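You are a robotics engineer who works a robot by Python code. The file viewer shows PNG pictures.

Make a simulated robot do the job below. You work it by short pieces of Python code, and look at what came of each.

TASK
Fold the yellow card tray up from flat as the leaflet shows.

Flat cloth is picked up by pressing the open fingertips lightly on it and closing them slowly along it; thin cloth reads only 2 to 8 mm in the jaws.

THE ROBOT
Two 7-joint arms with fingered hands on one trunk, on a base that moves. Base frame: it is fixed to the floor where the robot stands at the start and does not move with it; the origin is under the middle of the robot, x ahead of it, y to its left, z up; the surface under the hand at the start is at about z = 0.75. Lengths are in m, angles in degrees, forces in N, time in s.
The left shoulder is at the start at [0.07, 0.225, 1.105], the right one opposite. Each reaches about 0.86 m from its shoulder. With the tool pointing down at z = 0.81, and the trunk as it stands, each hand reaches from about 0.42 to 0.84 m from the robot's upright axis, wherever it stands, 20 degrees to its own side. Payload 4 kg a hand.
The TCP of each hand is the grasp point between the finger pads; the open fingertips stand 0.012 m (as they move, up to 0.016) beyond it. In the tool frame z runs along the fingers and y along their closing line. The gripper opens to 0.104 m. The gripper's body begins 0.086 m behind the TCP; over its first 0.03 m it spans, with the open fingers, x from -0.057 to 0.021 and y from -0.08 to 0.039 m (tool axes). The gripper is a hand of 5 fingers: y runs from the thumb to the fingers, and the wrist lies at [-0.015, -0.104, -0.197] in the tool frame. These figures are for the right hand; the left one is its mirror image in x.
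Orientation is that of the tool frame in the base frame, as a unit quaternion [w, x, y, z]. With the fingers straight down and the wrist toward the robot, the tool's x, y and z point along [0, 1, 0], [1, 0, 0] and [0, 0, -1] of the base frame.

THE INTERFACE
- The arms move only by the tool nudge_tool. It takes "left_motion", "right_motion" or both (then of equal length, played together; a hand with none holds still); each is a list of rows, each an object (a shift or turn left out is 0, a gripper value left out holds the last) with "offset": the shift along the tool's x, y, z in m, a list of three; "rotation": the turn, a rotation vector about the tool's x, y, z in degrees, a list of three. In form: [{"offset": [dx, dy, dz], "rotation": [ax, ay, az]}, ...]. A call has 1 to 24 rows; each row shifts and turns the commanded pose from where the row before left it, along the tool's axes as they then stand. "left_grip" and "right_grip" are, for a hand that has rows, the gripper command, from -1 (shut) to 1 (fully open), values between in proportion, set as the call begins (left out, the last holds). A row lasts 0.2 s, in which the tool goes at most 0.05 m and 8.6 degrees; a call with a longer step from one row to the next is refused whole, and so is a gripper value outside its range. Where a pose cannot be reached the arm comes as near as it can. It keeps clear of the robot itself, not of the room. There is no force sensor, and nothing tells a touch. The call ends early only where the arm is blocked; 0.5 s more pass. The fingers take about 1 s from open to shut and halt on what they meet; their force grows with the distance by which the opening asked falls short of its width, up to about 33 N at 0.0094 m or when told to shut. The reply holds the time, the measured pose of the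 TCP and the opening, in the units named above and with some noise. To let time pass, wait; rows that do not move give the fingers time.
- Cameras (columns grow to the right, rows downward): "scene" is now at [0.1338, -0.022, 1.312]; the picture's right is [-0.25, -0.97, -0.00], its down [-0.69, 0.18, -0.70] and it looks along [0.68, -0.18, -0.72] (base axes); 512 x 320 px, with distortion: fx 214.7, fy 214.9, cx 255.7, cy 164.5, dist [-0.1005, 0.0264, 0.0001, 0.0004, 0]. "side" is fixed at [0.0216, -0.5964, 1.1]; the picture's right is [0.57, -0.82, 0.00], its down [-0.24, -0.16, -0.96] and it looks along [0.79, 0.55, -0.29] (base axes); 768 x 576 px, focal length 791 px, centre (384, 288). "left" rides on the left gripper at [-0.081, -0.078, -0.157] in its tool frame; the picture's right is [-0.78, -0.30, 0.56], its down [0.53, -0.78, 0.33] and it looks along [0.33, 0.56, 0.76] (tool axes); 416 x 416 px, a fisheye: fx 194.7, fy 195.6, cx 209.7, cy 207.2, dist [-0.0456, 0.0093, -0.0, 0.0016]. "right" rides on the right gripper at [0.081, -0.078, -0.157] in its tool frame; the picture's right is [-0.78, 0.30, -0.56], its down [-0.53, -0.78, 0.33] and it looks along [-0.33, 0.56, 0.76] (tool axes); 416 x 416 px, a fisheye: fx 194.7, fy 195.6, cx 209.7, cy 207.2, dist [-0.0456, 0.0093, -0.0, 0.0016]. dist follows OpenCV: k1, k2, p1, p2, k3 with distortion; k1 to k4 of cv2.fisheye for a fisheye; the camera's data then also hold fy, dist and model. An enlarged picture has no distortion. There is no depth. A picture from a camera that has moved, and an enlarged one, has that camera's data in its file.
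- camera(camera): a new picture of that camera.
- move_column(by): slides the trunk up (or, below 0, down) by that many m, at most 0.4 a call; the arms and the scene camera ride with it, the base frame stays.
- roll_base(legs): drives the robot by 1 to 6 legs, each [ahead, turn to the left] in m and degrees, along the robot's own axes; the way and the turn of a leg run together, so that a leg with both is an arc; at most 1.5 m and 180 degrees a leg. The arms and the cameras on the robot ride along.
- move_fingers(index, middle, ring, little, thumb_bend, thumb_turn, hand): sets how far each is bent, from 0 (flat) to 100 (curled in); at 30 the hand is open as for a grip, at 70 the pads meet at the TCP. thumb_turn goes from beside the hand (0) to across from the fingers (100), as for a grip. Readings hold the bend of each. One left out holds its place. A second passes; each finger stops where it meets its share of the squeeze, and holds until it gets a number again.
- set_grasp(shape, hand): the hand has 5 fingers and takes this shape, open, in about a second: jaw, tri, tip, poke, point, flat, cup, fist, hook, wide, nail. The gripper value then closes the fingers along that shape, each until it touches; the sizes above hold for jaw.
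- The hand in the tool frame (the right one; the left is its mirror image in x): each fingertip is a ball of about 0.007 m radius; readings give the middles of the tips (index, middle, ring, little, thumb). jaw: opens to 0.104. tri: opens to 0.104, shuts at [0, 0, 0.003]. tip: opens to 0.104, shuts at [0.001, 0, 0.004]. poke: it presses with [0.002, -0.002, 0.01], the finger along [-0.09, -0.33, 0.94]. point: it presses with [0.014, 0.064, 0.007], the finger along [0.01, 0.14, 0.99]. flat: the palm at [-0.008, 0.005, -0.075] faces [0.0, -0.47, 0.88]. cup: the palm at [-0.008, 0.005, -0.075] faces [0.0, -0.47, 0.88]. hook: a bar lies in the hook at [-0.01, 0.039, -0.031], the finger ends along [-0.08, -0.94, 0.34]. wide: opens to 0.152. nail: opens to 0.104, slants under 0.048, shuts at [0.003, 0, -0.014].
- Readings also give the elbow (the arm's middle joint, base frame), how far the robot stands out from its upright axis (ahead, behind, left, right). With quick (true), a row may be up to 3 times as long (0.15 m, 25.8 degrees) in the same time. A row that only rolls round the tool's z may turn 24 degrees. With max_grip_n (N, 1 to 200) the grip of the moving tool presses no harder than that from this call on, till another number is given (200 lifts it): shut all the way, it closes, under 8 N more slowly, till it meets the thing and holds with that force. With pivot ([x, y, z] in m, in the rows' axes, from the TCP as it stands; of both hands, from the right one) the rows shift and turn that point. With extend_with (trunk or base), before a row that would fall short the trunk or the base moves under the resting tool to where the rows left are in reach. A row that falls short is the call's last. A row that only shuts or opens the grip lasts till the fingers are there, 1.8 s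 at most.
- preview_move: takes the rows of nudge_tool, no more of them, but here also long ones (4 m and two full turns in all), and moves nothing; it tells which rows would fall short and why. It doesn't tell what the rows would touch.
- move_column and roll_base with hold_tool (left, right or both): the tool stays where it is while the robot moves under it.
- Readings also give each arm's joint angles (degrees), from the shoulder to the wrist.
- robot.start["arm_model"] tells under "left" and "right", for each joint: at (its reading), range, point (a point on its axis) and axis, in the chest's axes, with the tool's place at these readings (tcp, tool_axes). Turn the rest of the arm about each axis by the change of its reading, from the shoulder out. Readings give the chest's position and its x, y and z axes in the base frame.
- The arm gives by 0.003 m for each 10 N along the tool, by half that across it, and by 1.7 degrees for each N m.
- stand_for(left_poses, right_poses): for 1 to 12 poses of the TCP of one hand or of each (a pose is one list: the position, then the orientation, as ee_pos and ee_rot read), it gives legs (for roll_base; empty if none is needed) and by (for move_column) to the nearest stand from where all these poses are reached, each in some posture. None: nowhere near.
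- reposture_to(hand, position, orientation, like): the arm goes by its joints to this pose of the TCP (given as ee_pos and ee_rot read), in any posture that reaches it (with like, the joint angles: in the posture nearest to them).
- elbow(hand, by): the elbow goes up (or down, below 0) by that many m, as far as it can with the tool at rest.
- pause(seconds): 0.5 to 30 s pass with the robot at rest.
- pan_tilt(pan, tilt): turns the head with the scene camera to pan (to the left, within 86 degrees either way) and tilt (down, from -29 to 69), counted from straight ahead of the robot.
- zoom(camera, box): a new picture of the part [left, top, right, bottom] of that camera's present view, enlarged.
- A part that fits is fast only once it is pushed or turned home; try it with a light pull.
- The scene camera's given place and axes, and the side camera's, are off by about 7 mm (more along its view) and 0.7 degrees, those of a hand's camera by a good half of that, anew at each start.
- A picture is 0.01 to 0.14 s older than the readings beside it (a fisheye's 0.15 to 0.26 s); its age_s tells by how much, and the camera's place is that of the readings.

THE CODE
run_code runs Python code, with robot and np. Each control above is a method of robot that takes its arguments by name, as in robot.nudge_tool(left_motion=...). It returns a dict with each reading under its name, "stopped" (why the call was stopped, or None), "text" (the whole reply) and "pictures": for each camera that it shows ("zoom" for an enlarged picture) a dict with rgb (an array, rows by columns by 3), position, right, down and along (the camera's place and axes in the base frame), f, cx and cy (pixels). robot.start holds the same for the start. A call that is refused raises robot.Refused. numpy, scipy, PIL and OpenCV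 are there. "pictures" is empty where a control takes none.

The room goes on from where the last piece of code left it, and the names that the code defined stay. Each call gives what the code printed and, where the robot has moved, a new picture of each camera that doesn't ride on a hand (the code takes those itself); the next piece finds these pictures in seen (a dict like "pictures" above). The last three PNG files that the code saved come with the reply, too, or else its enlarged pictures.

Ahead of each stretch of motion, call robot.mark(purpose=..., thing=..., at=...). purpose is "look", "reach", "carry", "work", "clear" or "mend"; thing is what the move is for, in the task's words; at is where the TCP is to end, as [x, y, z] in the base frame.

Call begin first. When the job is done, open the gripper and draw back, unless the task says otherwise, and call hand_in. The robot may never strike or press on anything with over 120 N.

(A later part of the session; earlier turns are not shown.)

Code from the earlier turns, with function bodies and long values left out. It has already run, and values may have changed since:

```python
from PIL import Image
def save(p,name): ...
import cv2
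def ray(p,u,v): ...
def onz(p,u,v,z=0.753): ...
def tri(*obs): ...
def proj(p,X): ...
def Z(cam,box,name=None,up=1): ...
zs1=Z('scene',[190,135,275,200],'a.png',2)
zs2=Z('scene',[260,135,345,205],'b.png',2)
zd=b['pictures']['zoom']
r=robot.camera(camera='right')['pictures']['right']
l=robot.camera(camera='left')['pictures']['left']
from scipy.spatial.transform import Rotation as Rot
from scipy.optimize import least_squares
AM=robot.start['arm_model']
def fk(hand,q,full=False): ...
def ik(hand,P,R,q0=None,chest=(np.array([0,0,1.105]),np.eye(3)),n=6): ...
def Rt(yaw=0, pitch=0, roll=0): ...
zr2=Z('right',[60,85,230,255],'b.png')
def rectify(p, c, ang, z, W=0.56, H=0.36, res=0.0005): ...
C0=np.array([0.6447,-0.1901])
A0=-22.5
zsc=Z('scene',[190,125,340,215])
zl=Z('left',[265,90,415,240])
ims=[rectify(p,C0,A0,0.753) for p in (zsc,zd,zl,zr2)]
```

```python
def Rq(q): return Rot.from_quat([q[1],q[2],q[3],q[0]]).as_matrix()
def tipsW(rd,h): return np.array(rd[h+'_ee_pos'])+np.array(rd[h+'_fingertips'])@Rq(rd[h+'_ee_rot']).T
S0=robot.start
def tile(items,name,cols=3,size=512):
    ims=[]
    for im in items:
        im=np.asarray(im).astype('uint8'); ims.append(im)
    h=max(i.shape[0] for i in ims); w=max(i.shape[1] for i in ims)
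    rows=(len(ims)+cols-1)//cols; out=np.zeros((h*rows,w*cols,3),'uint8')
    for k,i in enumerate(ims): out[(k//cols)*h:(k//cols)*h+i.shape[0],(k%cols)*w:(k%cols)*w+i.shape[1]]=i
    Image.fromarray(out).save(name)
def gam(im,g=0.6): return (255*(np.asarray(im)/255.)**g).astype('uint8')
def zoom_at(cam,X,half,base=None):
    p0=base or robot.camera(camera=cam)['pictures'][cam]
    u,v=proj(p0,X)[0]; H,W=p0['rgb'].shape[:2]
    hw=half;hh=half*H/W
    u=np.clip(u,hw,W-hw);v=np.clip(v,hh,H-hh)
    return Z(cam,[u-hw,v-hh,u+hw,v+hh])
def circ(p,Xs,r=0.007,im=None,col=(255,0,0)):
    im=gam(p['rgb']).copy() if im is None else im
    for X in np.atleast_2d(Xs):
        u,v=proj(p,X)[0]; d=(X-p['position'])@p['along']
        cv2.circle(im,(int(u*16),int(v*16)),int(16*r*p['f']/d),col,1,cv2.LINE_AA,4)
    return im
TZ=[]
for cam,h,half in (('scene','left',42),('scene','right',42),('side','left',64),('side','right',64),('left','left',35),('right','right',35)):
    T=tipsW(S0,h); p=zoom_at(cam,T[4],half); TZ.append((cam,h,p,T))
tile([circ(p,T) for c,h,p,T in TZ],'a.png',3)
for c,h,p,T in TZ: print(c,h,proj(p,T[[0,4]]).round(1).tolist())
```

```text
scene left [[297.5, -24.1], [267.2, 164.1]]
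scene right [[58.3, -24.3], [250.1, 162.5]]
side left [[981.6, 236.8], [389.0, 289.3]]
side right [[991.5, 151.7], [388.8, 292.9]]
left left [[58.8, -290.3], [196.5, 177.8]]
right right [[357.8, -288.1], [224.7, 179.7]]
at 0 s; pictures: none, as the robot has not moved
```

View /workdir/runs/start0/a.png

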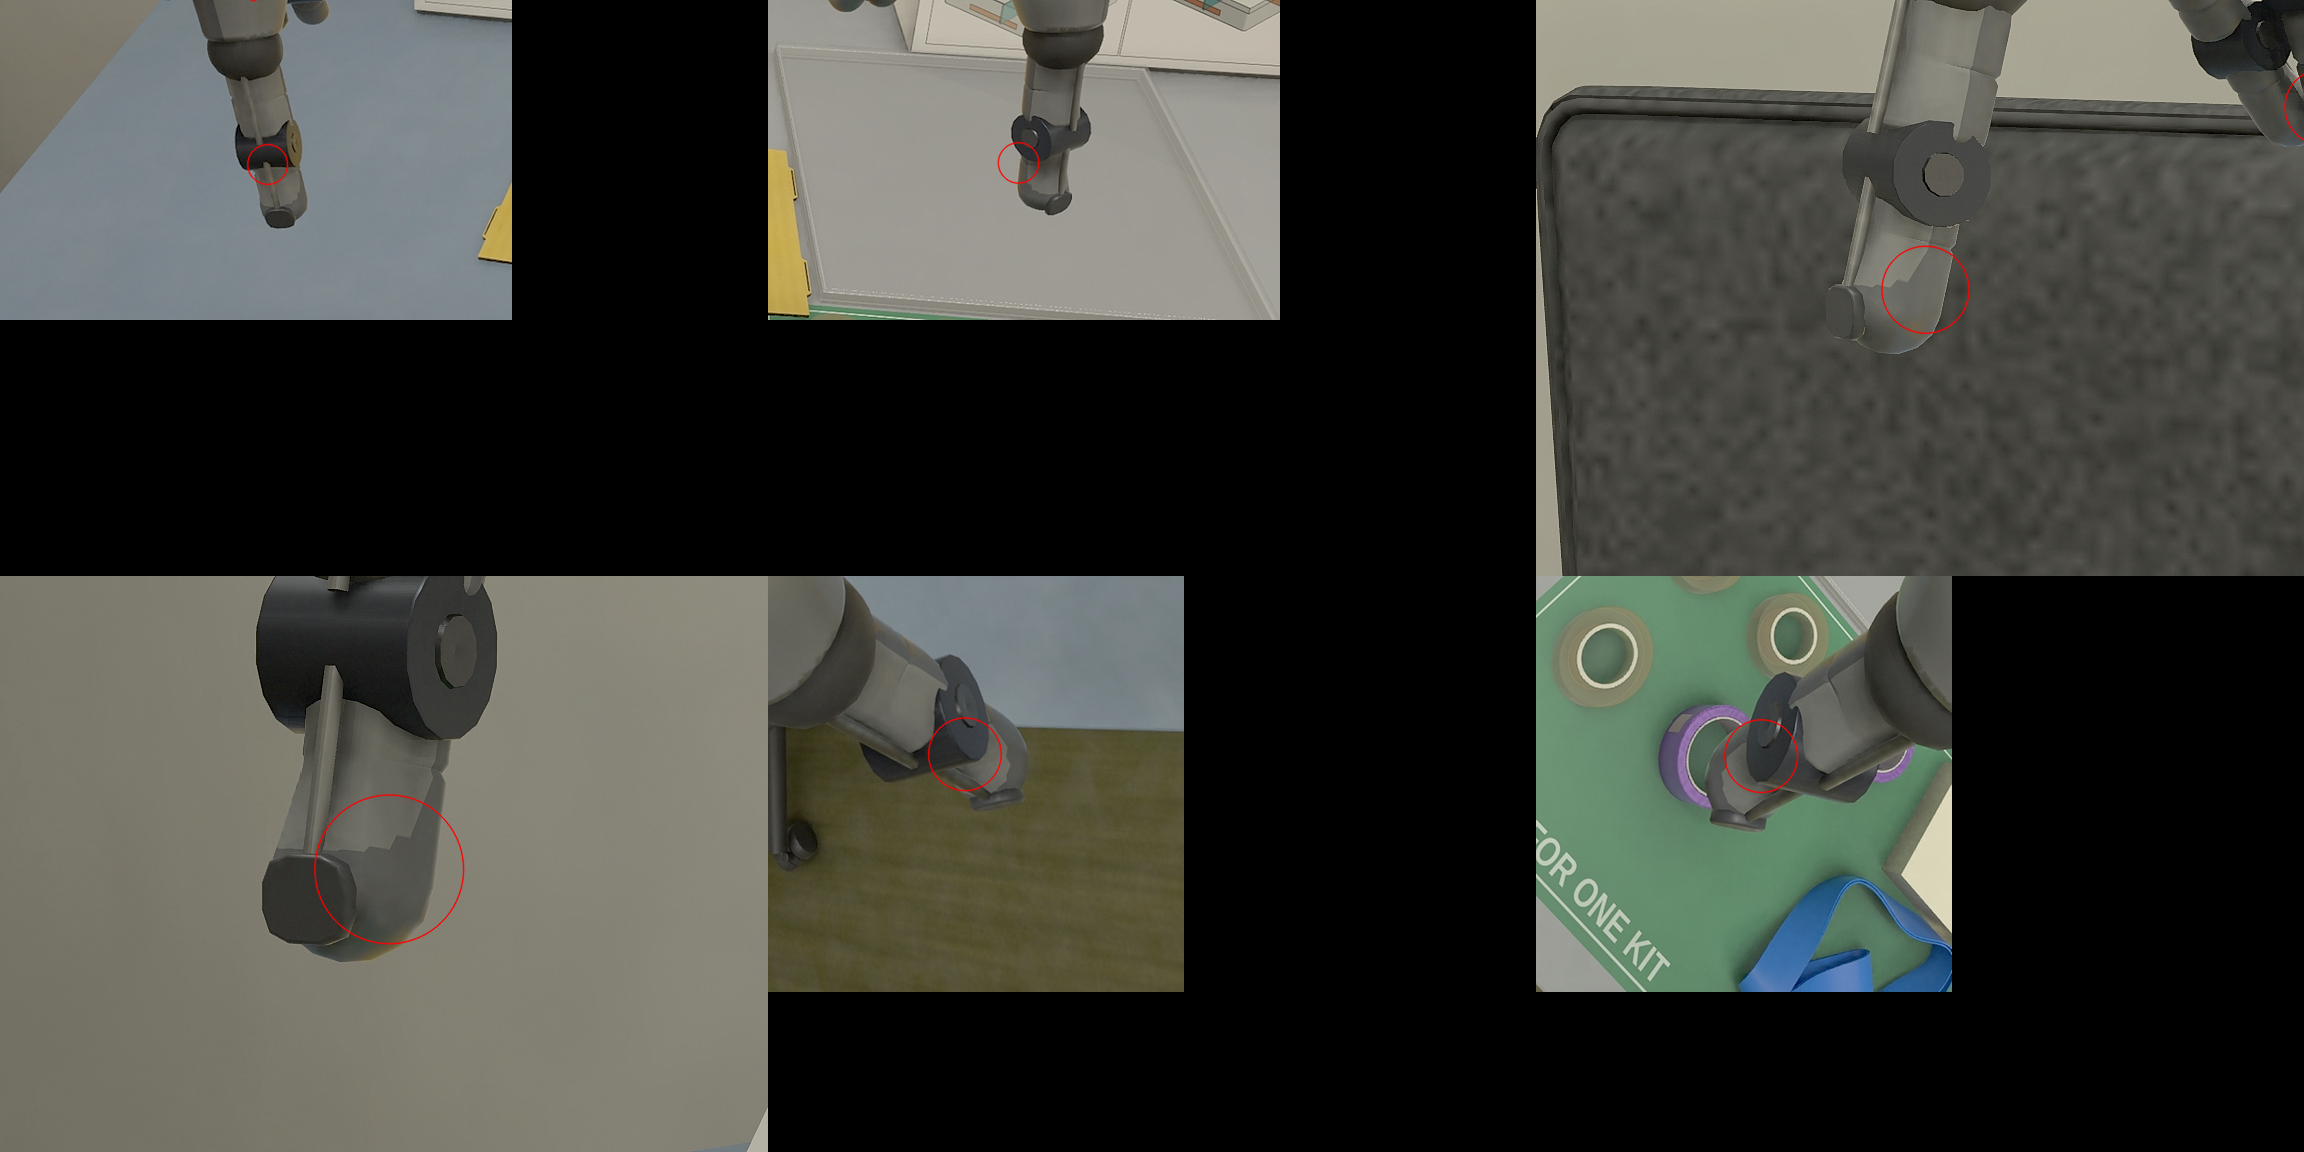

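```python
CAL={c:np.zeros(6) for c in ('scene','side','left','right')}
def cor(p,cam,d=None):
    d=CAL[cam] if d is None else d
    M=np.stack([p['right'],p['down'],p['along']],1); U,_,Vt=np.linalg.svd(M);M=U@Vt
    M2=M@Rot.from_rotvec(d[3:]).as_matrix()
    q=dict(p);q['position']=np.array(p['position'])+M@d[:3];q['right'],q['down'],q['along']=M2.T
    return q
cams0={'scene':zsc,'side':zd,'left':zl,'right':zr2}
rect={c:rectify(p,C0,A0,0.753) for c,p in cams0.items()}
def yel(im):
    f=im.astype(np.float32); return cv2.GaussianBlur(np.clip((f[...,0]-f[...,2])/ (np.median((f[...,0]-f[...,2])[300:420,400:700])),0,1.1),(0,0),2.5)
def rect2w(x,y,z=0.753,c=C0,ang=A0,W=0.56,H=0.36,res=0.0005):
    a=np.radians(ang); v=np.array([np.cos(a),np.sin(a),0]); u=np.array([-np.sin(a),np.cos(a),0])
    return np.array([c[0],c[1],z])-(x*res-W/2)*u-(y*res-H/2)*v
ref=yel(rect['scene'])
gp=np.array([(x,y) for x in (200,400,560,720,920) for y in (130,360,600)],float)
OBS=[]
init={'scene':(0,0),'side':(-30,-26),'left':(-14,-48),'right':(-40,-36)}
for c in cams0:
    Hm=np.array([[1,0,init[c][0]],[0,1,init[c][1]],[0,0,1]],np.float32)
    if c!='scene':
        tgt=yel(rect[c]); mask=(rect[c].sum(2)>10).astype('uint8'); mask=cv2.erode(mask,np.ones((21,21)))
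        if c=='side': mask[:,985:]=0
        for sg in (10,4,0.5):
            cc,Hm=cv2.findTransformECC(cv2.GaussianBlur(ref,(0,0),sg),cv2.GaussianBlur(tgt,(0,0),sg),Hm,cv2.MOTION_HOMOGRAPHY,(3,100,1e-6),mask,1)
        print(c,cc)
    g=cv2.perspectiveTransform(gp[None],Hm.astype(float))[0]
    for i,(x,y) in enumerate(g): OBS.append((c,i,proj(cams0[c],rect2w(x,y))[0]))
TOB=[(c,p,T[4],np.array(uv,float)) for (c,h,p,T),uv in zip(TZ,[(283,204),(275,187),(361,311),(355,311),(225,187),(207,207)])]
names=list(cams0)
def bundle(zprior=None):
    def f(x):
        D={c:x[6*i:6*i+6] for i,c in enumerate(names)}; z=x[24]; P=np.c_[x[25:].reshape(-1,2),np.full(len(gp),z)]
        r=[]
        for c in names:
            s=1 if c in('scene','side') else 0.55
            r+=list(D[c][:3]/(np.array([.004,.004,.007])*s))+list(D[c][3:]/(np.radians(0.45)*s))
        cc={c:cor(cams0[c],c,D[c]) for c in names}
        for c,i,uv in OBS:
            p=cc[c]; dist=(P[i]-p['position'])@p['along']; r+=list((proj(p,P[i])[0]-uv)*dist/p['f']/0.0008)
        for c,p,X,uv in TOB:
            p=cor(p,c,D[c]); dist=(X-p['position'])@p['along']; r+=list((proj(p,X)[0]-uv)*dist/p['f']/0.0012)
        if zprior: r.append((z-zprior[0])/zprior[1])
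        return np.array(r)
    x0=np.r_[np.zeros(24),0.753,np.array([rect2w(*g)[:2] for g in gp]).ravel()]
    s=least_squares(f,x0,x_scale=0.01)
    cov=np.linalg.inv(s.jac.T@s.jac)
    for i,c in enumerate(names): CAL[c]=s.x[6*i:6*i+6]; print(c,CAL[c][:3]*1000,np.degrees(CAL[c][3:]))
    print('z',s.x[24],np.sqrt(cov[24,24]),'cost',s.cost,s.fun[-12:].round(1))
    return s.x[24]
ZB=bundle()
print(onz(cor(zs1,'scene'),572/2,141/2,ZB),onz(cor(zs1,'scene'),483/2,428/2,ZB),onz(cor(zs2,'scene'),456/2,179/2,ZB),onz(cor(zs2,'scene'),452/2,460/2,ZB))
```

```text
side 0.9989277375779114
left 0.9979233695520101
right 0.998792737962071
scene [-2.0821 -5.969   2.8884] [ 0.7787 -0.5399  0.4574]
side [ 1.4044 -0.0504 -2.4443] [ 0.2191  0.3249 -0.0277]
left [-3.6719  1.1626  2.3837] [ 0.0142 -0.0246  0.3695]
right [ 1.3542 -0.5932  8.7972] [-0.1621  0.1749  0.0689]
z 0.7558641729462744 0.0016920332222431938 cost 15.664251758412718 [ 0.  -0.6  0.2  1.1 -0.5 -0.3 -0.4  0.3 -0.7 -1.5  0.4 -0.3]
[ 0.784  -0.1102  0.7559] [ 0.6398 -0.0492  0.7559] [ 0.6934 -0.3228  0.7559] [ 0.5494 -0.2621  0.7559]
at 0 s; pictures: none, as the robot has not moved
```

```python
C0=np.array([0.6667,-0.186]);A0=-23.0
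def grid(im):
    im=im.copy();h,w=im.shape[:2]
    for k in range(-8,9):
        cv2.line(im,(w//2+k*100,0),(w//2+k*100,h),(255,0,0),1); cv2.line(im,(0,h//2+k*100),(w,h//2+k*100),(255,0,0),1)
    return im
ims=[grid(rectify(cor(cams0[c],c),C0,A0,ZB)) for c in names]
tile(ims,'a.png',2)
sc=cor(Z('scene',[60,90,400,302]),'scene')
tile([grid(rectify(sc,C0+np.array([0.04,0.1]),A0,ZB-0.003,W=1.2,H=0.8,res=0.001))],'b.png',1)
robot.camera(camera='scene')
```

```text
at 0 s; pictures: b.png
```

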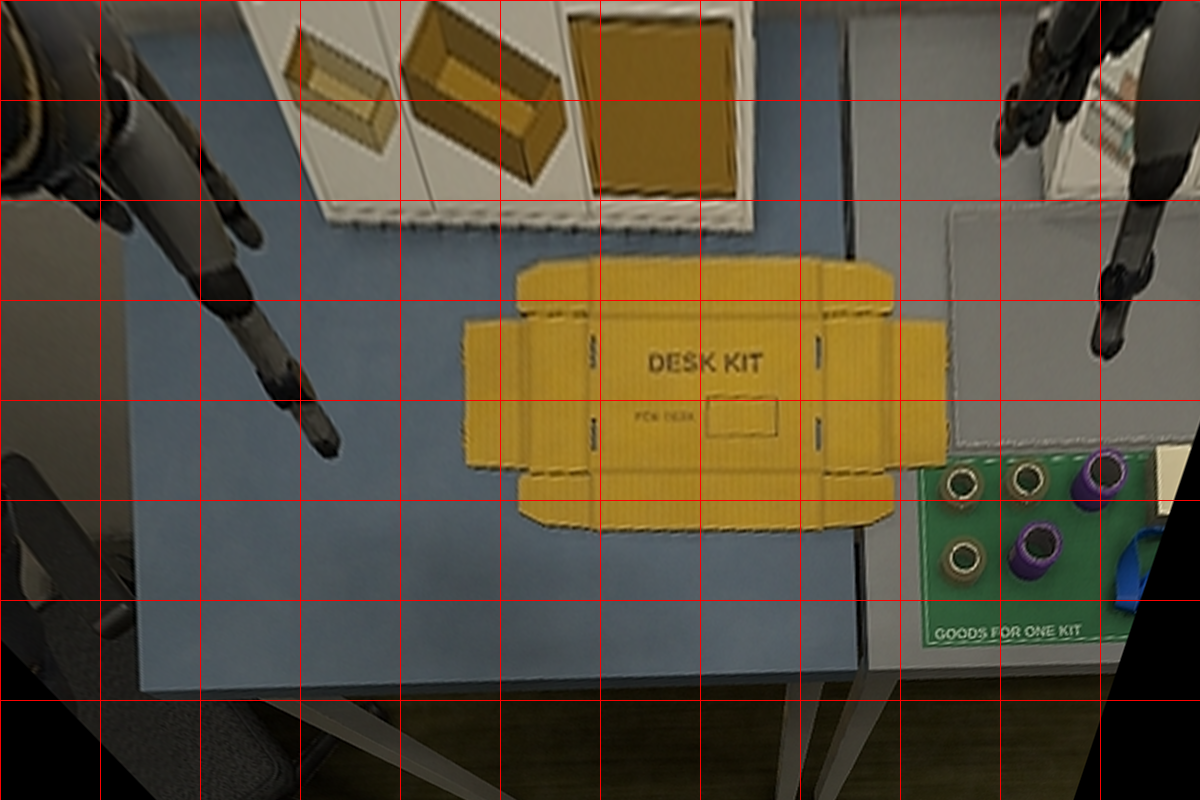

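View /workdir/runs/start0/a.png

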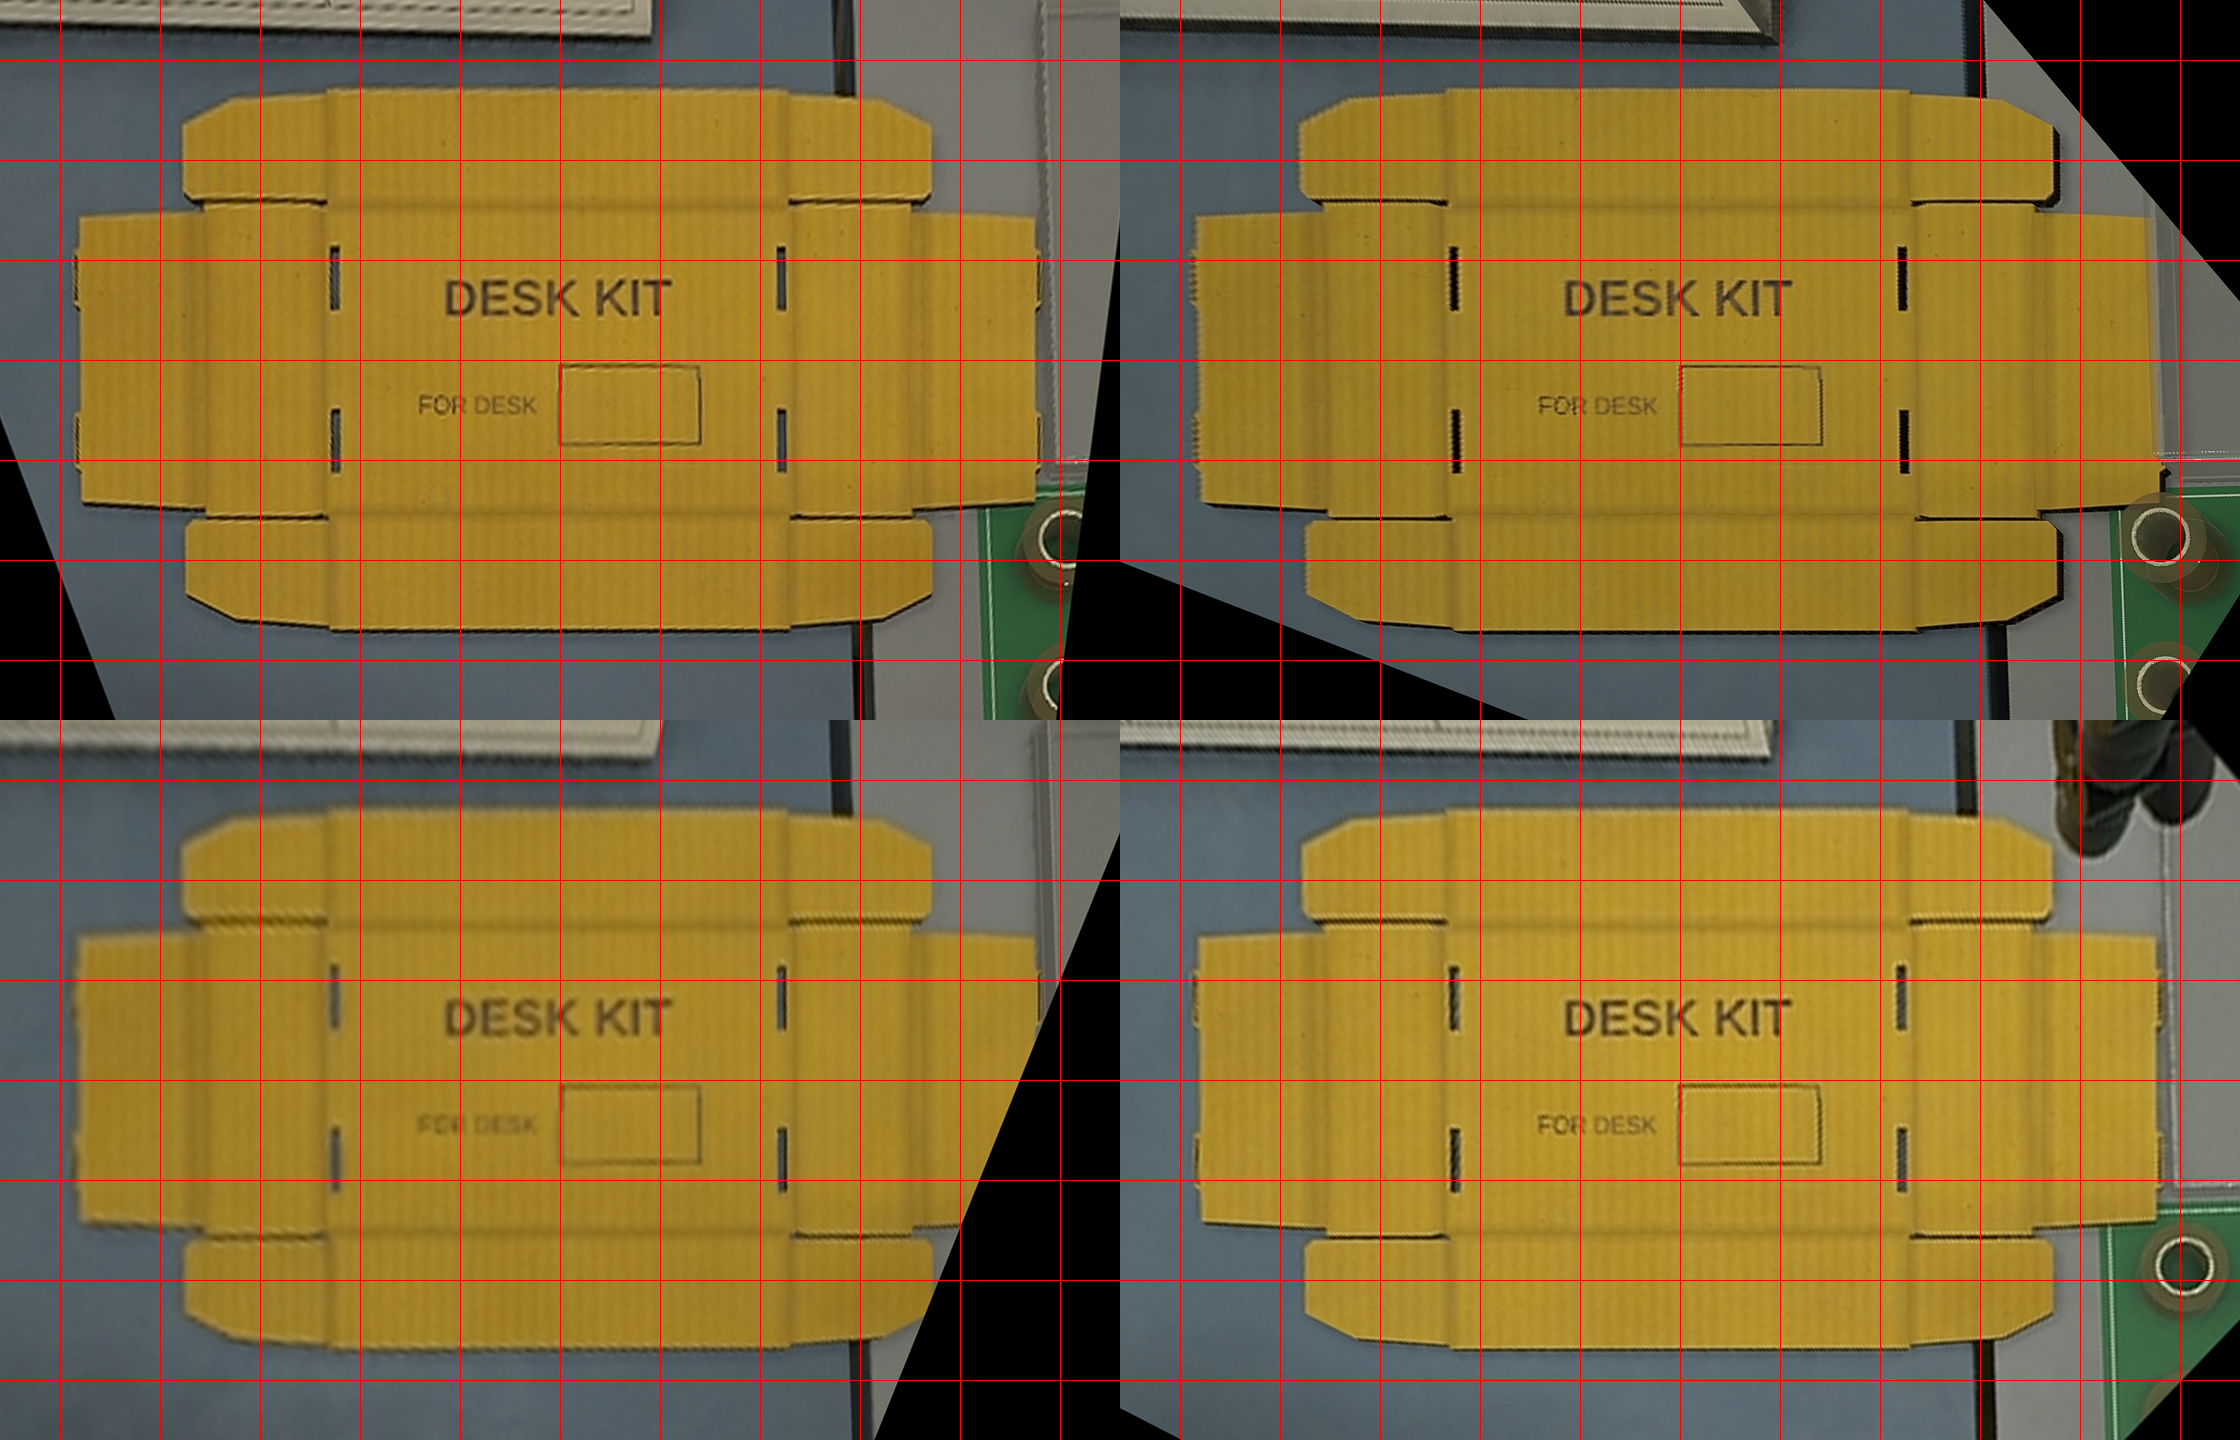

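View /workdir/runs/start0/b.png

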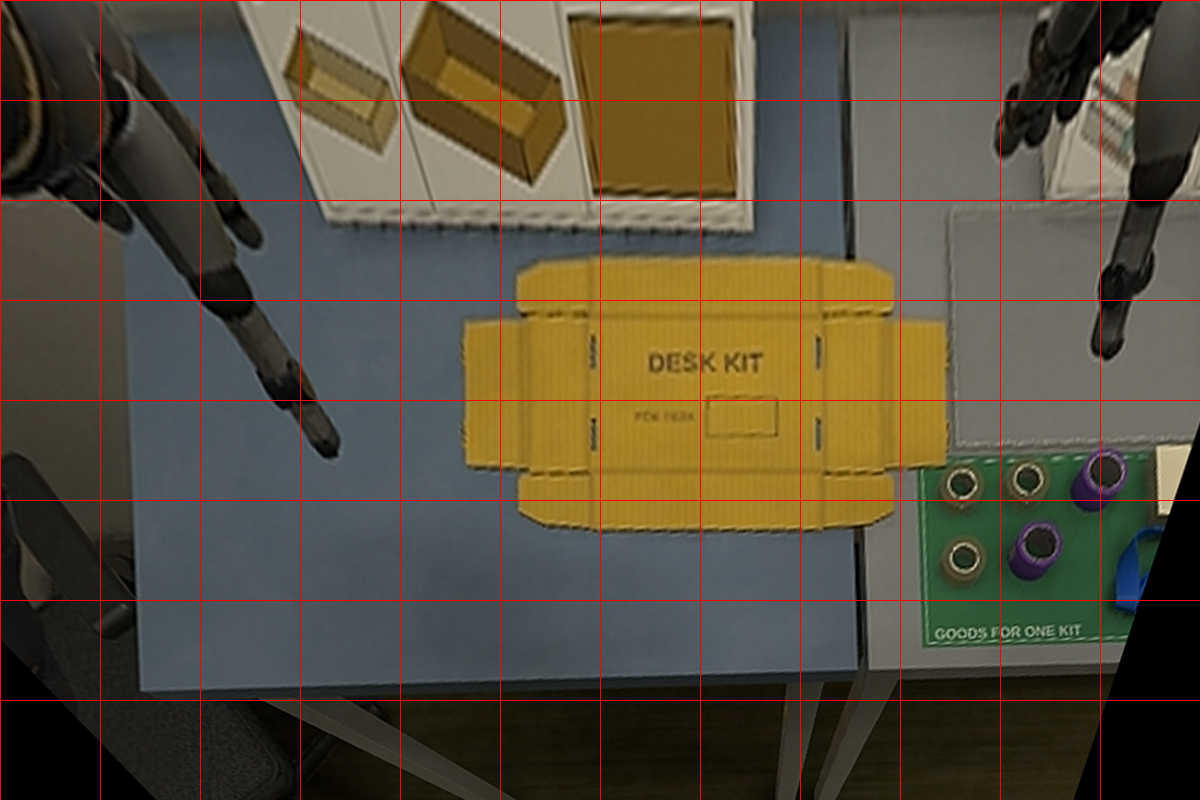

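```python
ch=(np.array([0.09,0,1.105]),np.eye(3))
for h,P,a in [('right',(0.65,-0.225,0.765),(47,0)),('right',(0.645,-0.05,0.765),(70,0)),('left',(0.53,0.08,0.76),(0,15)),('left',(0.755,0.08,0.76),(0,-15)),
              ('left',(0.645,0.21,0.76),(-90,15)),('right',(0.645,-0.23,0.76),(90,15)),('left',(0.645,0.10,0.78),(-90,0)),('right',(0.645,-0.12,0.78),(90,0)),('left',(0.645,0.05,0.88),(-90,15))]:
    e,q=ik(h,np.array(P),Rt(*a),chest=ch); print(h,P,a,round(e,1),q.round(0))
robot.mark(purpose='reach',thing='yellow card tray',at=[0.513,-0.314,1.02])
rd=robot.roll_base(legs=[[0.09,0]])
print(rd['text'])
```

```text
right (0.65, -0.225, 0.765) (47, 0) 0.0 [ 41.  49. -46.  95.  71. -60. -16.]
right (0.645, -0.05, 0.765) (70, 0) 0.0 [ 53.  29. -60.  87.  73. -63. -25.]
left (0.53, 0.08, 0.76) (0, 15) 0.0 [ 17.  28. -56. 129. -15. -88.  59.]
left (0.755, 0.08, 0.76) (0, -15) 0.0 [ 59.  10. -52.  60.  35. -80.  36.]
left (0.645, 0.21, 0.76) (-90, 15) 0.0 [ 48.  42. -49.  69. 110. -76. -81.]
right (0.645, -0.23, 0.76) (90, 15) 0.0 [ 47.  42. -45.  67. 109. -79. -83.]
left (0.645, 0.1, 0.78) (-90, 0) 0.0 [ 59.  33. -62.  80.  92. -71. -54.]
right (0.645, -0.12, 0.78) (90, 0) 0.0 [ 57.  34. -58.  80.  91. -74. -56.]
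left (0.645, 0.05, 0.88) (-90, 15) 0.0 [ 61.  32. -54.  83. 102. -70. -52.]
time_s: 1.2
left_ee_pos: [0.6302, 0.0867, 1.0159]
left_ee_rot: [0.001, 0.708, 0.706, 0.0]
left_opening: 0.1036
left_shape: jaw
left_bend: [30.0, 30.0, 30.0, 30.0, 30.0, 97.0]
left_fingertips: [[-0.0068, 0.0582, 0.0029], [0.0113, 0.0588, 0.0039], [0.0277, 0.0595, 0.0004], [0.0428, 0.0571, -0.0179], [-0.0012, -0.0587, 0.0018]]
left_joint angles: [70.1, 21.2, -44.9, 109.7, 41.5, -115.2, 55.0]
left_elbow: [0.4606, 0.3315, 1.0106]
right_ee_pos: [0.5094, -0.3137, 1.0221]
right_ee_rot: [0.001, 0.708, 0.707, 0.002]
right_opening: 0.1037
right_shape: jaw
right_bend: [30.0, 30.0, 30.0, 30.0, 30.0, 97.0]
right_fingertips: [[0.007, 0.0575, 0.0035], [-0.0109, 0.0591, 0.0033], [-0.0282, 0.0589, 0.0005], [-0.043, 0.0568, -0.0195], [-0.0002, -0.0595, 0.0014]]
right_joint angles: [5.0, 114.2, 8.9, 133.2, 88.5, -57.8, 52.4]
right_elbow: [0.1681, -0.5248, 1.2477]
trunk travel left (down, up): [-0.6, 0.34]
robot x, y, heading: [0.0883, 0.0009, 0.0]
stands out: [0.615, 0.27, 0.405, 0.605]
chest position: [0.0864, 0.0001, 1.1056]
chest axes: [[1.0, -0.0017, 0.003], [0.0017, 1.0, 0.0], [-0.003, 0.0, 1.0]]
head pan, tilt: [-14.6, 45.8]
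at 1 s; pictures: scene, side
```

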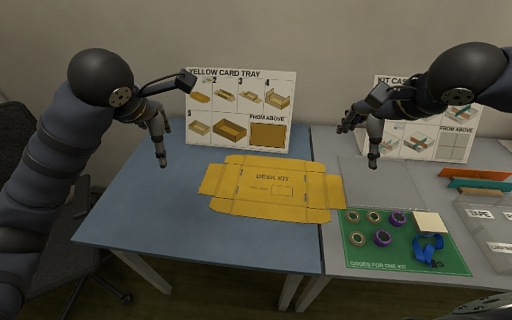

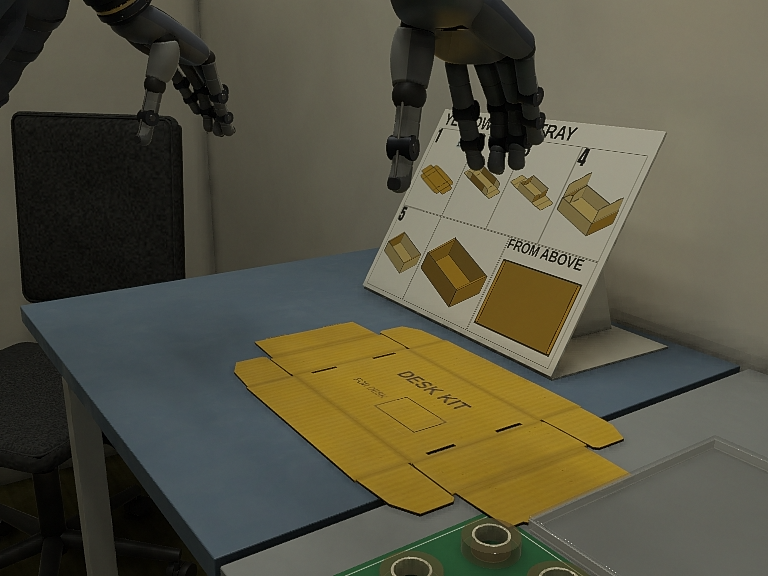

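```python
from scipy.spatial.transform import Slerp
CMD={}
def sync(rd,hs=('left','right')):
    for h in hs: CMD[h]=(np.array(rd[h+'_ee_pos'],float),Rq(rd[h+'_ee_rot']))
LAST={'rd':rd}
sync(rd)
def interp(A,B,n=None,step=0.035,astep=8.0,ease=False):
    (P0,R0),(P1,R1)=A,B
    rv=Rot.from_matrix(R0.T@R1).as_rotvec()
    if n is None: n=max(1,int(np.ceil(max(np.linalg.norm(P1-P0)/step,np.degrees(np.linalg.norm(rv))/astep)*(1.3 if ease else 1)-1e-6)))
    out=[]
    for k in range(1,n+1):
        s=k/n
        if ease: s=0.5*s+0.5*(0.5-0.5*np.cos(np.pi*s))
        out.append((P0+(P1-P0)*s,R0@Rot.from_rotvec(rv*s).as_matrix()))
    return out
def via(h,wps,**kw):
    cur=CMD[h];out=[]
    for w in wps:
        w=(np.array(w[0],float),w[1]); out+=interp(cur,w,**kw); cur=w
    return out
def torows(start,poses):
    P,R=start;rows=[]
    for P1,R1 in poses:
        rows.append({'offset':[float(x) for x in R.T@(P1-P)],'rotation':[float(x) for x in np.degrees(Rot.from_matrix(R.T@R1).as_rotvec())]}); P,R=P1,R1
    return rows
def show(rd,hs=('left','right')):
    for h in hs:
        P=np.array(rd[h+'_ee_pos']);R=Rq(rd[h+'_ee_rot'])
        print(h,'pos',P,'err mm',((P-CMD[h][0])*1000).round(1),'rot err',np.degrees(Rot.from_matrix(R@CMD[h][1].T).as_rotvec()).round(1),'open',rd[h+'_opening'],'bend',rd[h+'_bend'])
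        print('   q',rd[h+'_joint angles'],'tips',np.array(rd[h+'_fingertips']).tolist())
    print('t',rd['time_s'],'stopped',rd['stopped'])
def run(left=None,right=None,lg=None,rg=None,quiet=False,**kw):
    n=max(len(left or []),len(right or [])); seq={}
    for h,ps in (('left',left),('right',right)):
        if ps: seq[h]=list(ps)+[ps[-1]]*(n-len(ps))
    for i in range(0,n,24):
        a=dict(kw)
        for h,ps in seq.items(): a[h+'_motion']=torows(CMD[h],ps[i:i+24])
        if i==0:
            if lg is not None:a['left_grip']=lg
            if rg is not None:a['right_grip']=rg
        rd=robot.nudge_tool(**a); LAST['rd']=rd
        for h,ps in seq.items(): CMD[h]=ps[i:i+24][-1]
        if rd['stopped']: print('STOPPED',rd['stopped'],rd['text'][:600]); break
    if not quiet: show(rd,list(seq))
    return rd
def prev(left=None,right=None):
    a={}
    for h,ps in (('left',left),('right',right)):
        if ps: a[h+'_motion']=torows(CMD[h],ps[:24])
    r=robot.preview_move(**a); print(r['text'][:900]); return r
def T2W(X,Y,c,ang):
    a=np.radians(ang); return np.array([c[0]+X*np.cos(a)-Y*np.sin(a),c[1]+X*np.sin(a)+Y*np.cos(a)])
def g_of(o): return float(np.clip(o/0.104*2-1,-1,1))
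rd=robot.set_grasp(shape='nail',hand='left'); sync(rd); show(rd)
P=np.r_[T2W(0.005,-0.04,C0,A0),ZB+0.011+0.010]
pth=via('right',[(P,Rt(A0+70))],ease=True)
print(len(pth)); prev(right=pth)
```

```text
left pos [0.6309 0.0878 1.0145] err mm [0. 0. 0.] rot err [0. 0. 0.] open 0.1033 bend [31.0, 92.0, 93.0, 93.0, 30.0, 97.0]
   q [70.0, 21.2, -44.9, 109.7, 41.5, -115.3, 55.0] tips [[-0.0007, 0.0577, 0.0035], [0.0085, -0.0039, -0.0457], [0.0251, -0.0066, -0.0529], [0.0376, -0.0094, -0.0564], [-0.0012, -0.0587, 0.0018]]
right pos [ 0.5116 -0.3149  1.0209] err mm [0. 0. 0.] rot err [0. 0. 0.] open 0.1037 bend [30.0, 30.0, 30.0, 30.0, 30.0, 97.0]
   q [4.9, 114.2, 8.9, 133.1, 88.4, -57.8, 52.4] tips [[0.007, 0.0575, 0.0035], [-0.0109, 0.0591, 0.0033], [-0.0282, 0.0589, 0.0005], [-0.043, 0.0568, -0.0195], [-0.0002, -0.0595, 0.0014]]
t 2.1 stopped None
12
every row is in reach
right fingertips at the last pose, as now bent (base frame): [[0.691, -0.178, 0.774], [0.704, -0.189, 0.773], [0.717, -0.201, 0.777], [0.726, -0.212, 0.796], [0.616, -0.268, 0.775]]
at 2 s; pictures: scene, side
```

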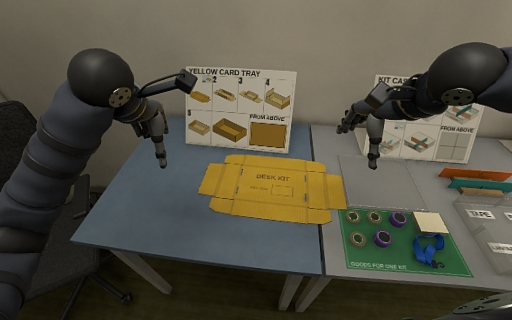

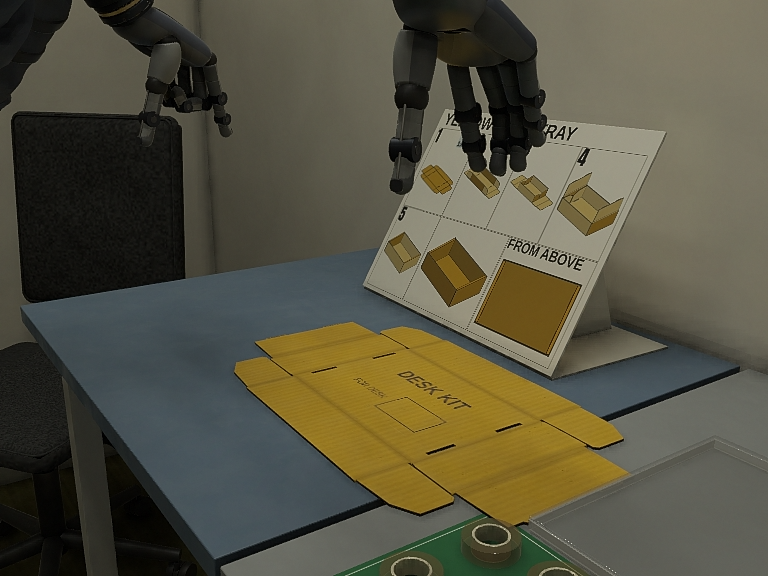

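```python
P=np.r_[T2W(-0.015,-0.045,C0,A0),ZB+0.011+0.010]
pth=via('right',[(P,Rt(A0+75))],ease=True)
robot.mark(purpose='reach',thing='yellow card tray',at=list(P))
rd=run(right=pth,left=[CMD['left']],rg=g_of(0.07),lg=g_of(0.038))
Tl=tipsW(rd,'left');Tr=tipsW(rd,'right')
p=zoom_at('side',Tl[[0,4]].mean(0),64); a=circ(cor(p,'side'),Tl[[0,4]])
p=zoom_at('side',Tr[[0,4]].mean(0),80); b=circ(cor(p,'side'),Tr)
p=zoom_at('left',Tl[[0,4]].mean(0),60); c=circ(cor(p,'left'),Tl[[0,4]])
p=zoom_at('right',Tr[[0,4]].mean(0),90); d=circ(cor(p,'right'),Tr)
tile([a,b,c,d],'a.png',2)
```

```text
left pos [0.6309 0.0876 1.0148] err mm [ 0.  -0.2  0.3] rot err [0. 0. 0.] open 0.0384 bend [66.0, 93.0, 95.0, 96.0, 44.0, 100.0]
   q [70.3, 21.1, -44.8, 109.6, 41.6, -115.4, 55.0] tips [[-0.0019, 0.0258, -0.0135], [0.0089, -0.0035, -0.0466], [0.0248, -0.0066, -0.0548], [0.0369, -0.0079, -0.0621], [-0.001, -0.0274, -0.015]]
right pos [ 0.6374 -0.2222  0.7764] err mm [ 2.1 -0.6 -0.5] rot err [ 0.   0.  -0.2] open 0.0721 bend [43.0, 43.0, 43.0, 43.0, 42.0, 99.0]
   q [-66.1, 138.6, 28.4, 97.6, 150.0, -11.4, -52.6] tips [[0.006, 0.0418, 0.0041], [-0.0108, 0.0424, 0.0039], [-0.0266, 0.0432, 0.0001], [-0.0427, 0.044, -0.0126], [-0.0006, -0.0425, 0.0029]]
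t 5.0 stopped None
at 5 s; pictures: scene, side, a.png
```

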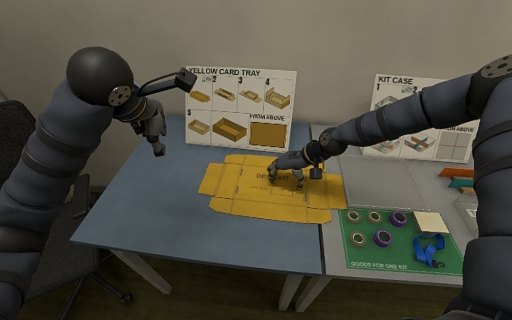

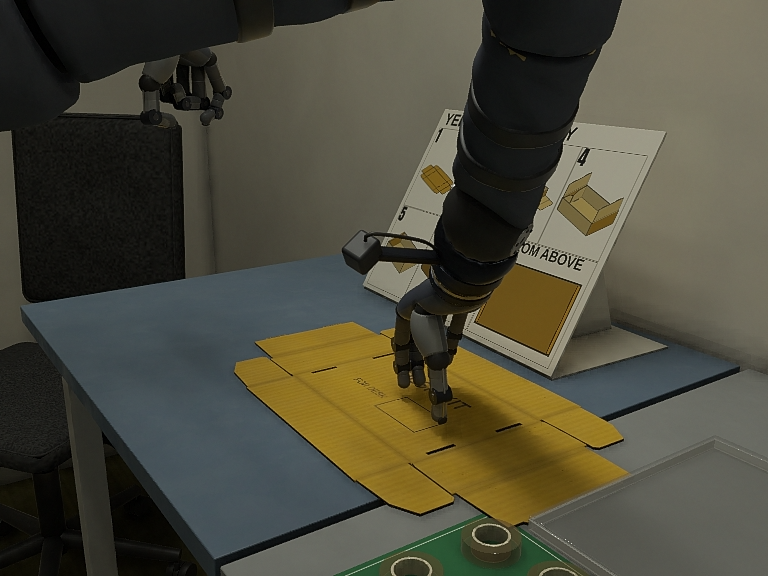

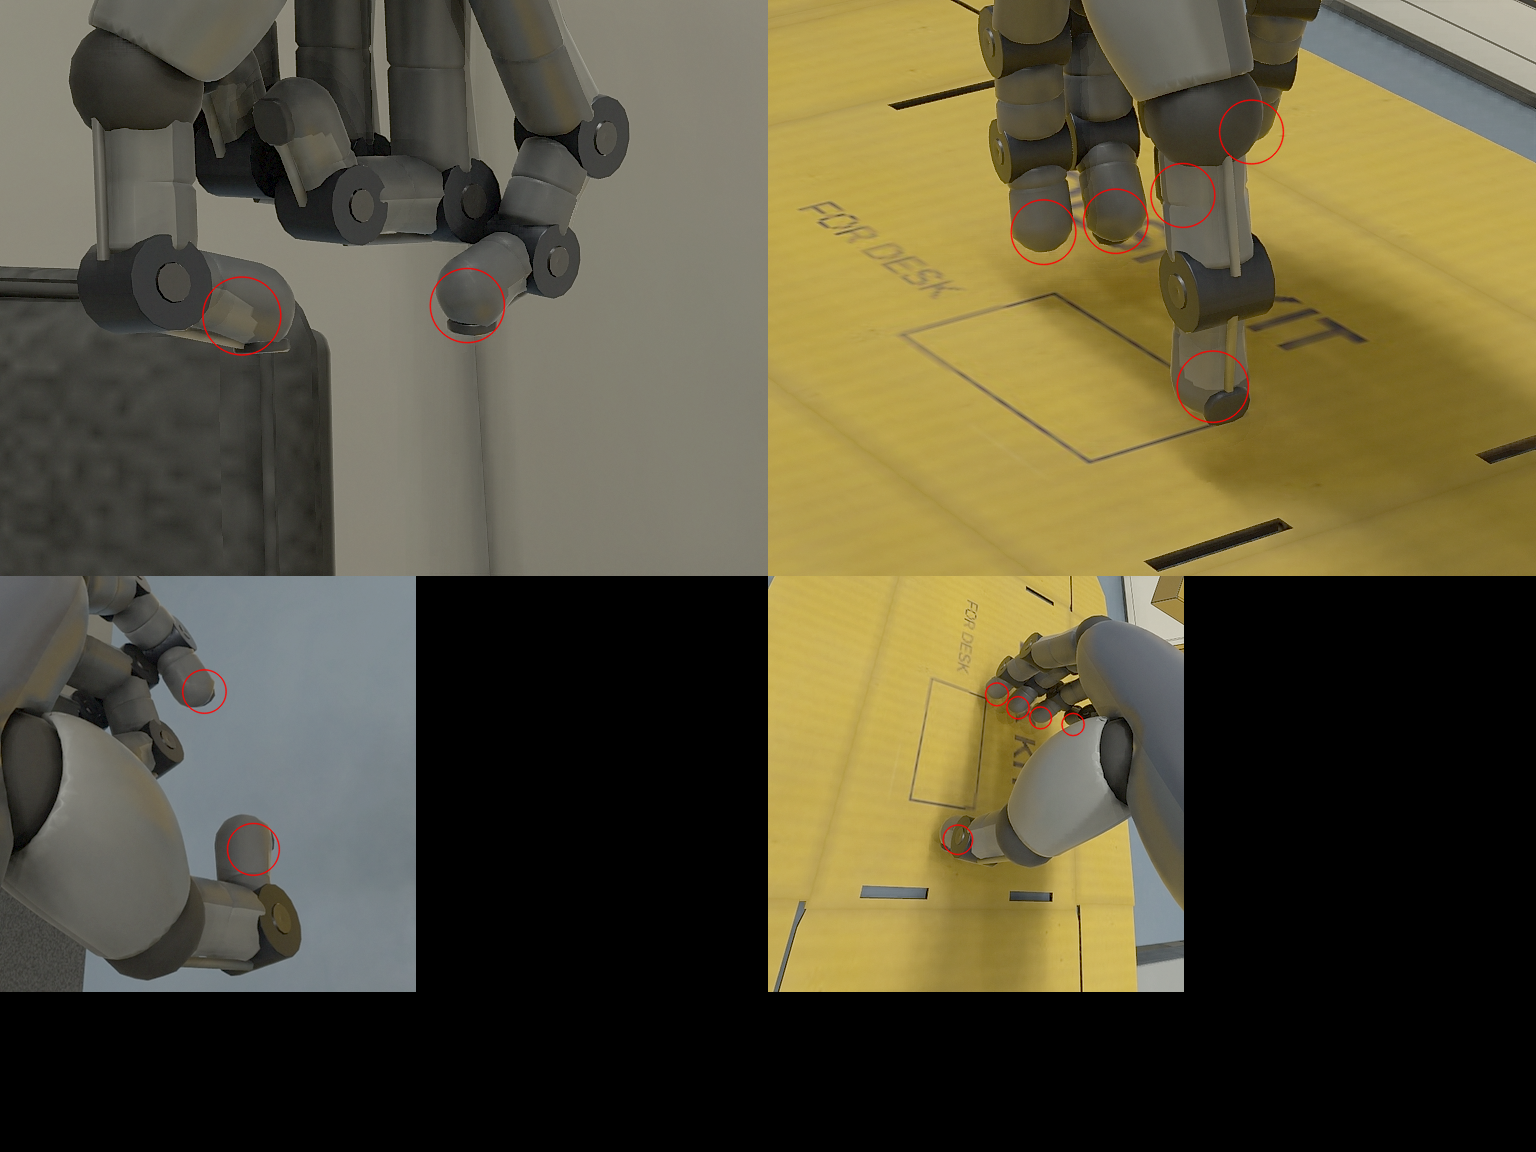

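```python
C1=np.array([0.645,-0.015]);A1=0.0
zp=ZB+0.009
def hold_pose(h,c,ang,z,X=-0.015,Y=0.045,yaw=75):
    s=1 if h=='left' else -1
    return (np.r_[T2W(X,s*Y,c,ang),z],Rt(ang-s*yaw))
slide=[hold_pose('right',C0+(C1-C0)*s,A0+(A1-A0)*s,zp) for s in np.linspace(0,1,11)]
r=prev(right=slide); print({k:v for k,v in r.items() if k not in('text','pictures')})
print(rd['right_elbow'],rd['chest position'],rd['chest axes'])
ch=(np.array(rd['chest position']),np.array(rd['chest axes']).T)
q=rd['right_joint angles']
for P,R in slide[::2]:
    e,q=ik('right',P,R,q0=q,chest=ch,n=1); print(round(e,1),q.round(0))
```

```text
right hand would fall short: row 1, 3, 4, 5, 6, 7, 8, 9, 10, 11 (row 1: joint 1, 5 at its end (1 is at the shoulder); short by 0.006 m and 0.0 degrees; another posture of the arm reaches the last pose; with extend_with the robot looks for a place from which the rows are in reach)
right fingertips at the last pose, as now bent (base frame): [[0.635, -0.018, 0.76], [0.651, -0.022, 0.76], [0.667, -0.026, 0.764], [0.683, -0.029, 0.777], [0.619, -0.102, 0.761]]
{'stopped': None, 'right hand would fall short': 'row 1, 3, 4, 5, 6, 7, 8, 9, 10, 11 (row 1: joint 1, 5 at its end (1 is at the shoulder); short by 0.006 m and 0.0 degrees; another posture of the arm reaches the last pose; with extend_with the robot looks for a place from which the rows are in reach)', 'right fingertips at the last pose, as now bent (base frame)': [[0.635, -0.018, 0.76], [0.651, -0.022, 0.76], [0.667, -0.026, 0.764], [0.683, -0.029, 0.777], [0.619, -0.102, 0.761]]}
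[0.4021, -0.4371, 1.1899] [0.0904, -0.0, 1.1033] [[1.0, -0.0015, 0.0001], [0.0015, 1.0, 0.0001], [-0.0001, -0.0001, 1.0]]
3.4 [-66. 141.  25.  98. 164.  -9. -65.]
8.8 [-66. 145.  27.  98. 164. -10. -65.]
16.2 [-66. 147.  28.  99. 164. -10. -66.]
31.9 [-66. 147.  31. 101. 161. -11. -67.]
50.5 [-66. 147.  34. 103. 153. -12. -61.]
70.8 [-66. 147.  37. 104. 148. -13. -58.]
at 5 s; pictures: scene, side
```

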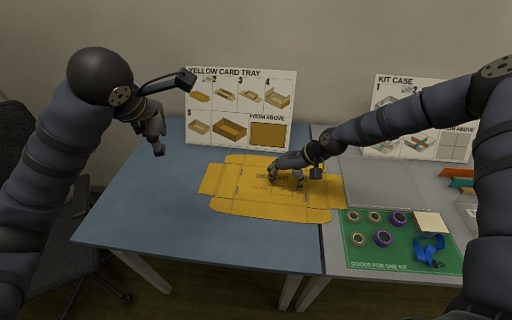

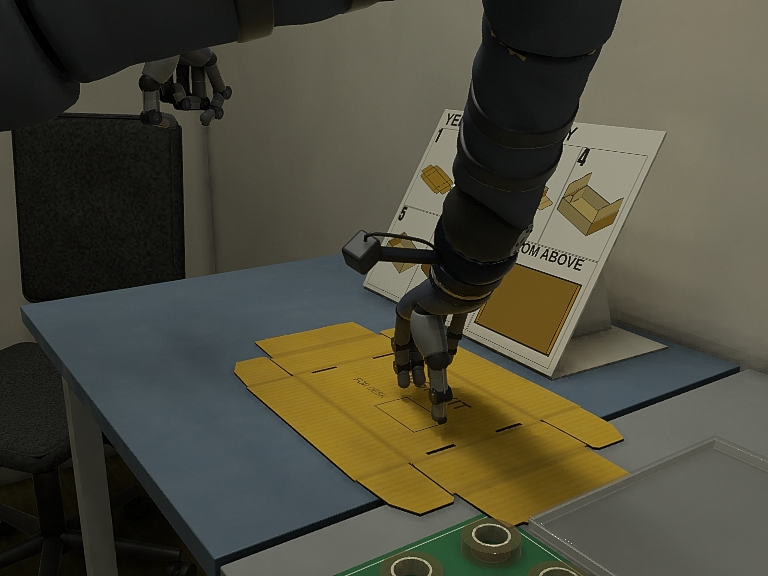

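```python
def simrep(h,qa,qb):
    out=[]
    for s in np.linspace(0,1,11):
        p,r,pts=fk(h,np.array(qa)*(1-s)+np.array(qb)*s,True); out.append(np.r_[p+ch[0],pts[3]+ch[0],pts[5]+ch[0]])
    print(np.array(out).round(3))
Pc,Rc=CMD['right']
PA=Pc+np.array([-0.02,-0.01,0.09])
e,qa=ik('right',PA,Rc,q0=rd['right_joint angles'],chest=ch,n=1);print(e,qa.round(0))
PB=Pc+np.array([0,0,0.07])
e,qb=ik('right',PB,Rc,q0=[45,45,-45,95,70,-60,-16],chest=ch,n=1);print(e,qb.round(0))
simrep('right',qa,qb)
r=prev(right=via('right',[(PA,Rc)]))
```

```text
0.004650068832183687 [-54. 128.  33. 106. 125. -25. -28.]
0.00043235367966016464 [ 55.  55. -53. 102.  82. -64. -15.]
[[ 0.616 -0.231  0.867  0.341 -0.478  1.216  0.563 -0.323  1.064]
 [ 0.617 -0.311  0.888  0.293 -0.504  1.221  0.547 -0.384  1.088]
 [ 0.605 -0.374  0.898  0.249 -0.525  1.21   0.525 -0.435  1.098]
 [ 0.589 -0.417  0.896  0.213 -0.541  1.185  0.502 -0.473  1.095]
 [ 0.574 -0.437  0.882  0.189 -0.551  1.15   0.486 -0.496  1.08 ]
 [ 0.568 -0.435  0.863  0.18  -0.555  1.11   0.481 -0.502  1.058]
 [ 0.571 -0.414  0.843  0.186 -0.553  1.07   0.489 -0.491  1.036]
 [ 0.582 -0.376  0.829  0.208 -0.545  1.034  0.508 -0.465  1.02 ]
 [ 0.599 -0.328  0.825  0.242 -0.531  1.008  0.533 -0.425  1.015]
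 [ 0.618 -0.274  0.831  0.284 -0.512  0.995  0.561 -0.373  1.023]
 [ 0.636 -0.221  0.847  0.331 -0.488  0.998  0.583 -0.312  1.044]]
every row is in reach
right fingertips at the last pose, as now bent (base frame): [[0.637, -0.195, 0.863], [0.65, -0.205, 0.863], [0.663, -0.214, 0.867], [0.677, -0.223, 0.88], [0.589, -0.265, 0.864]]
at 5 s; pictures: scene, side
```

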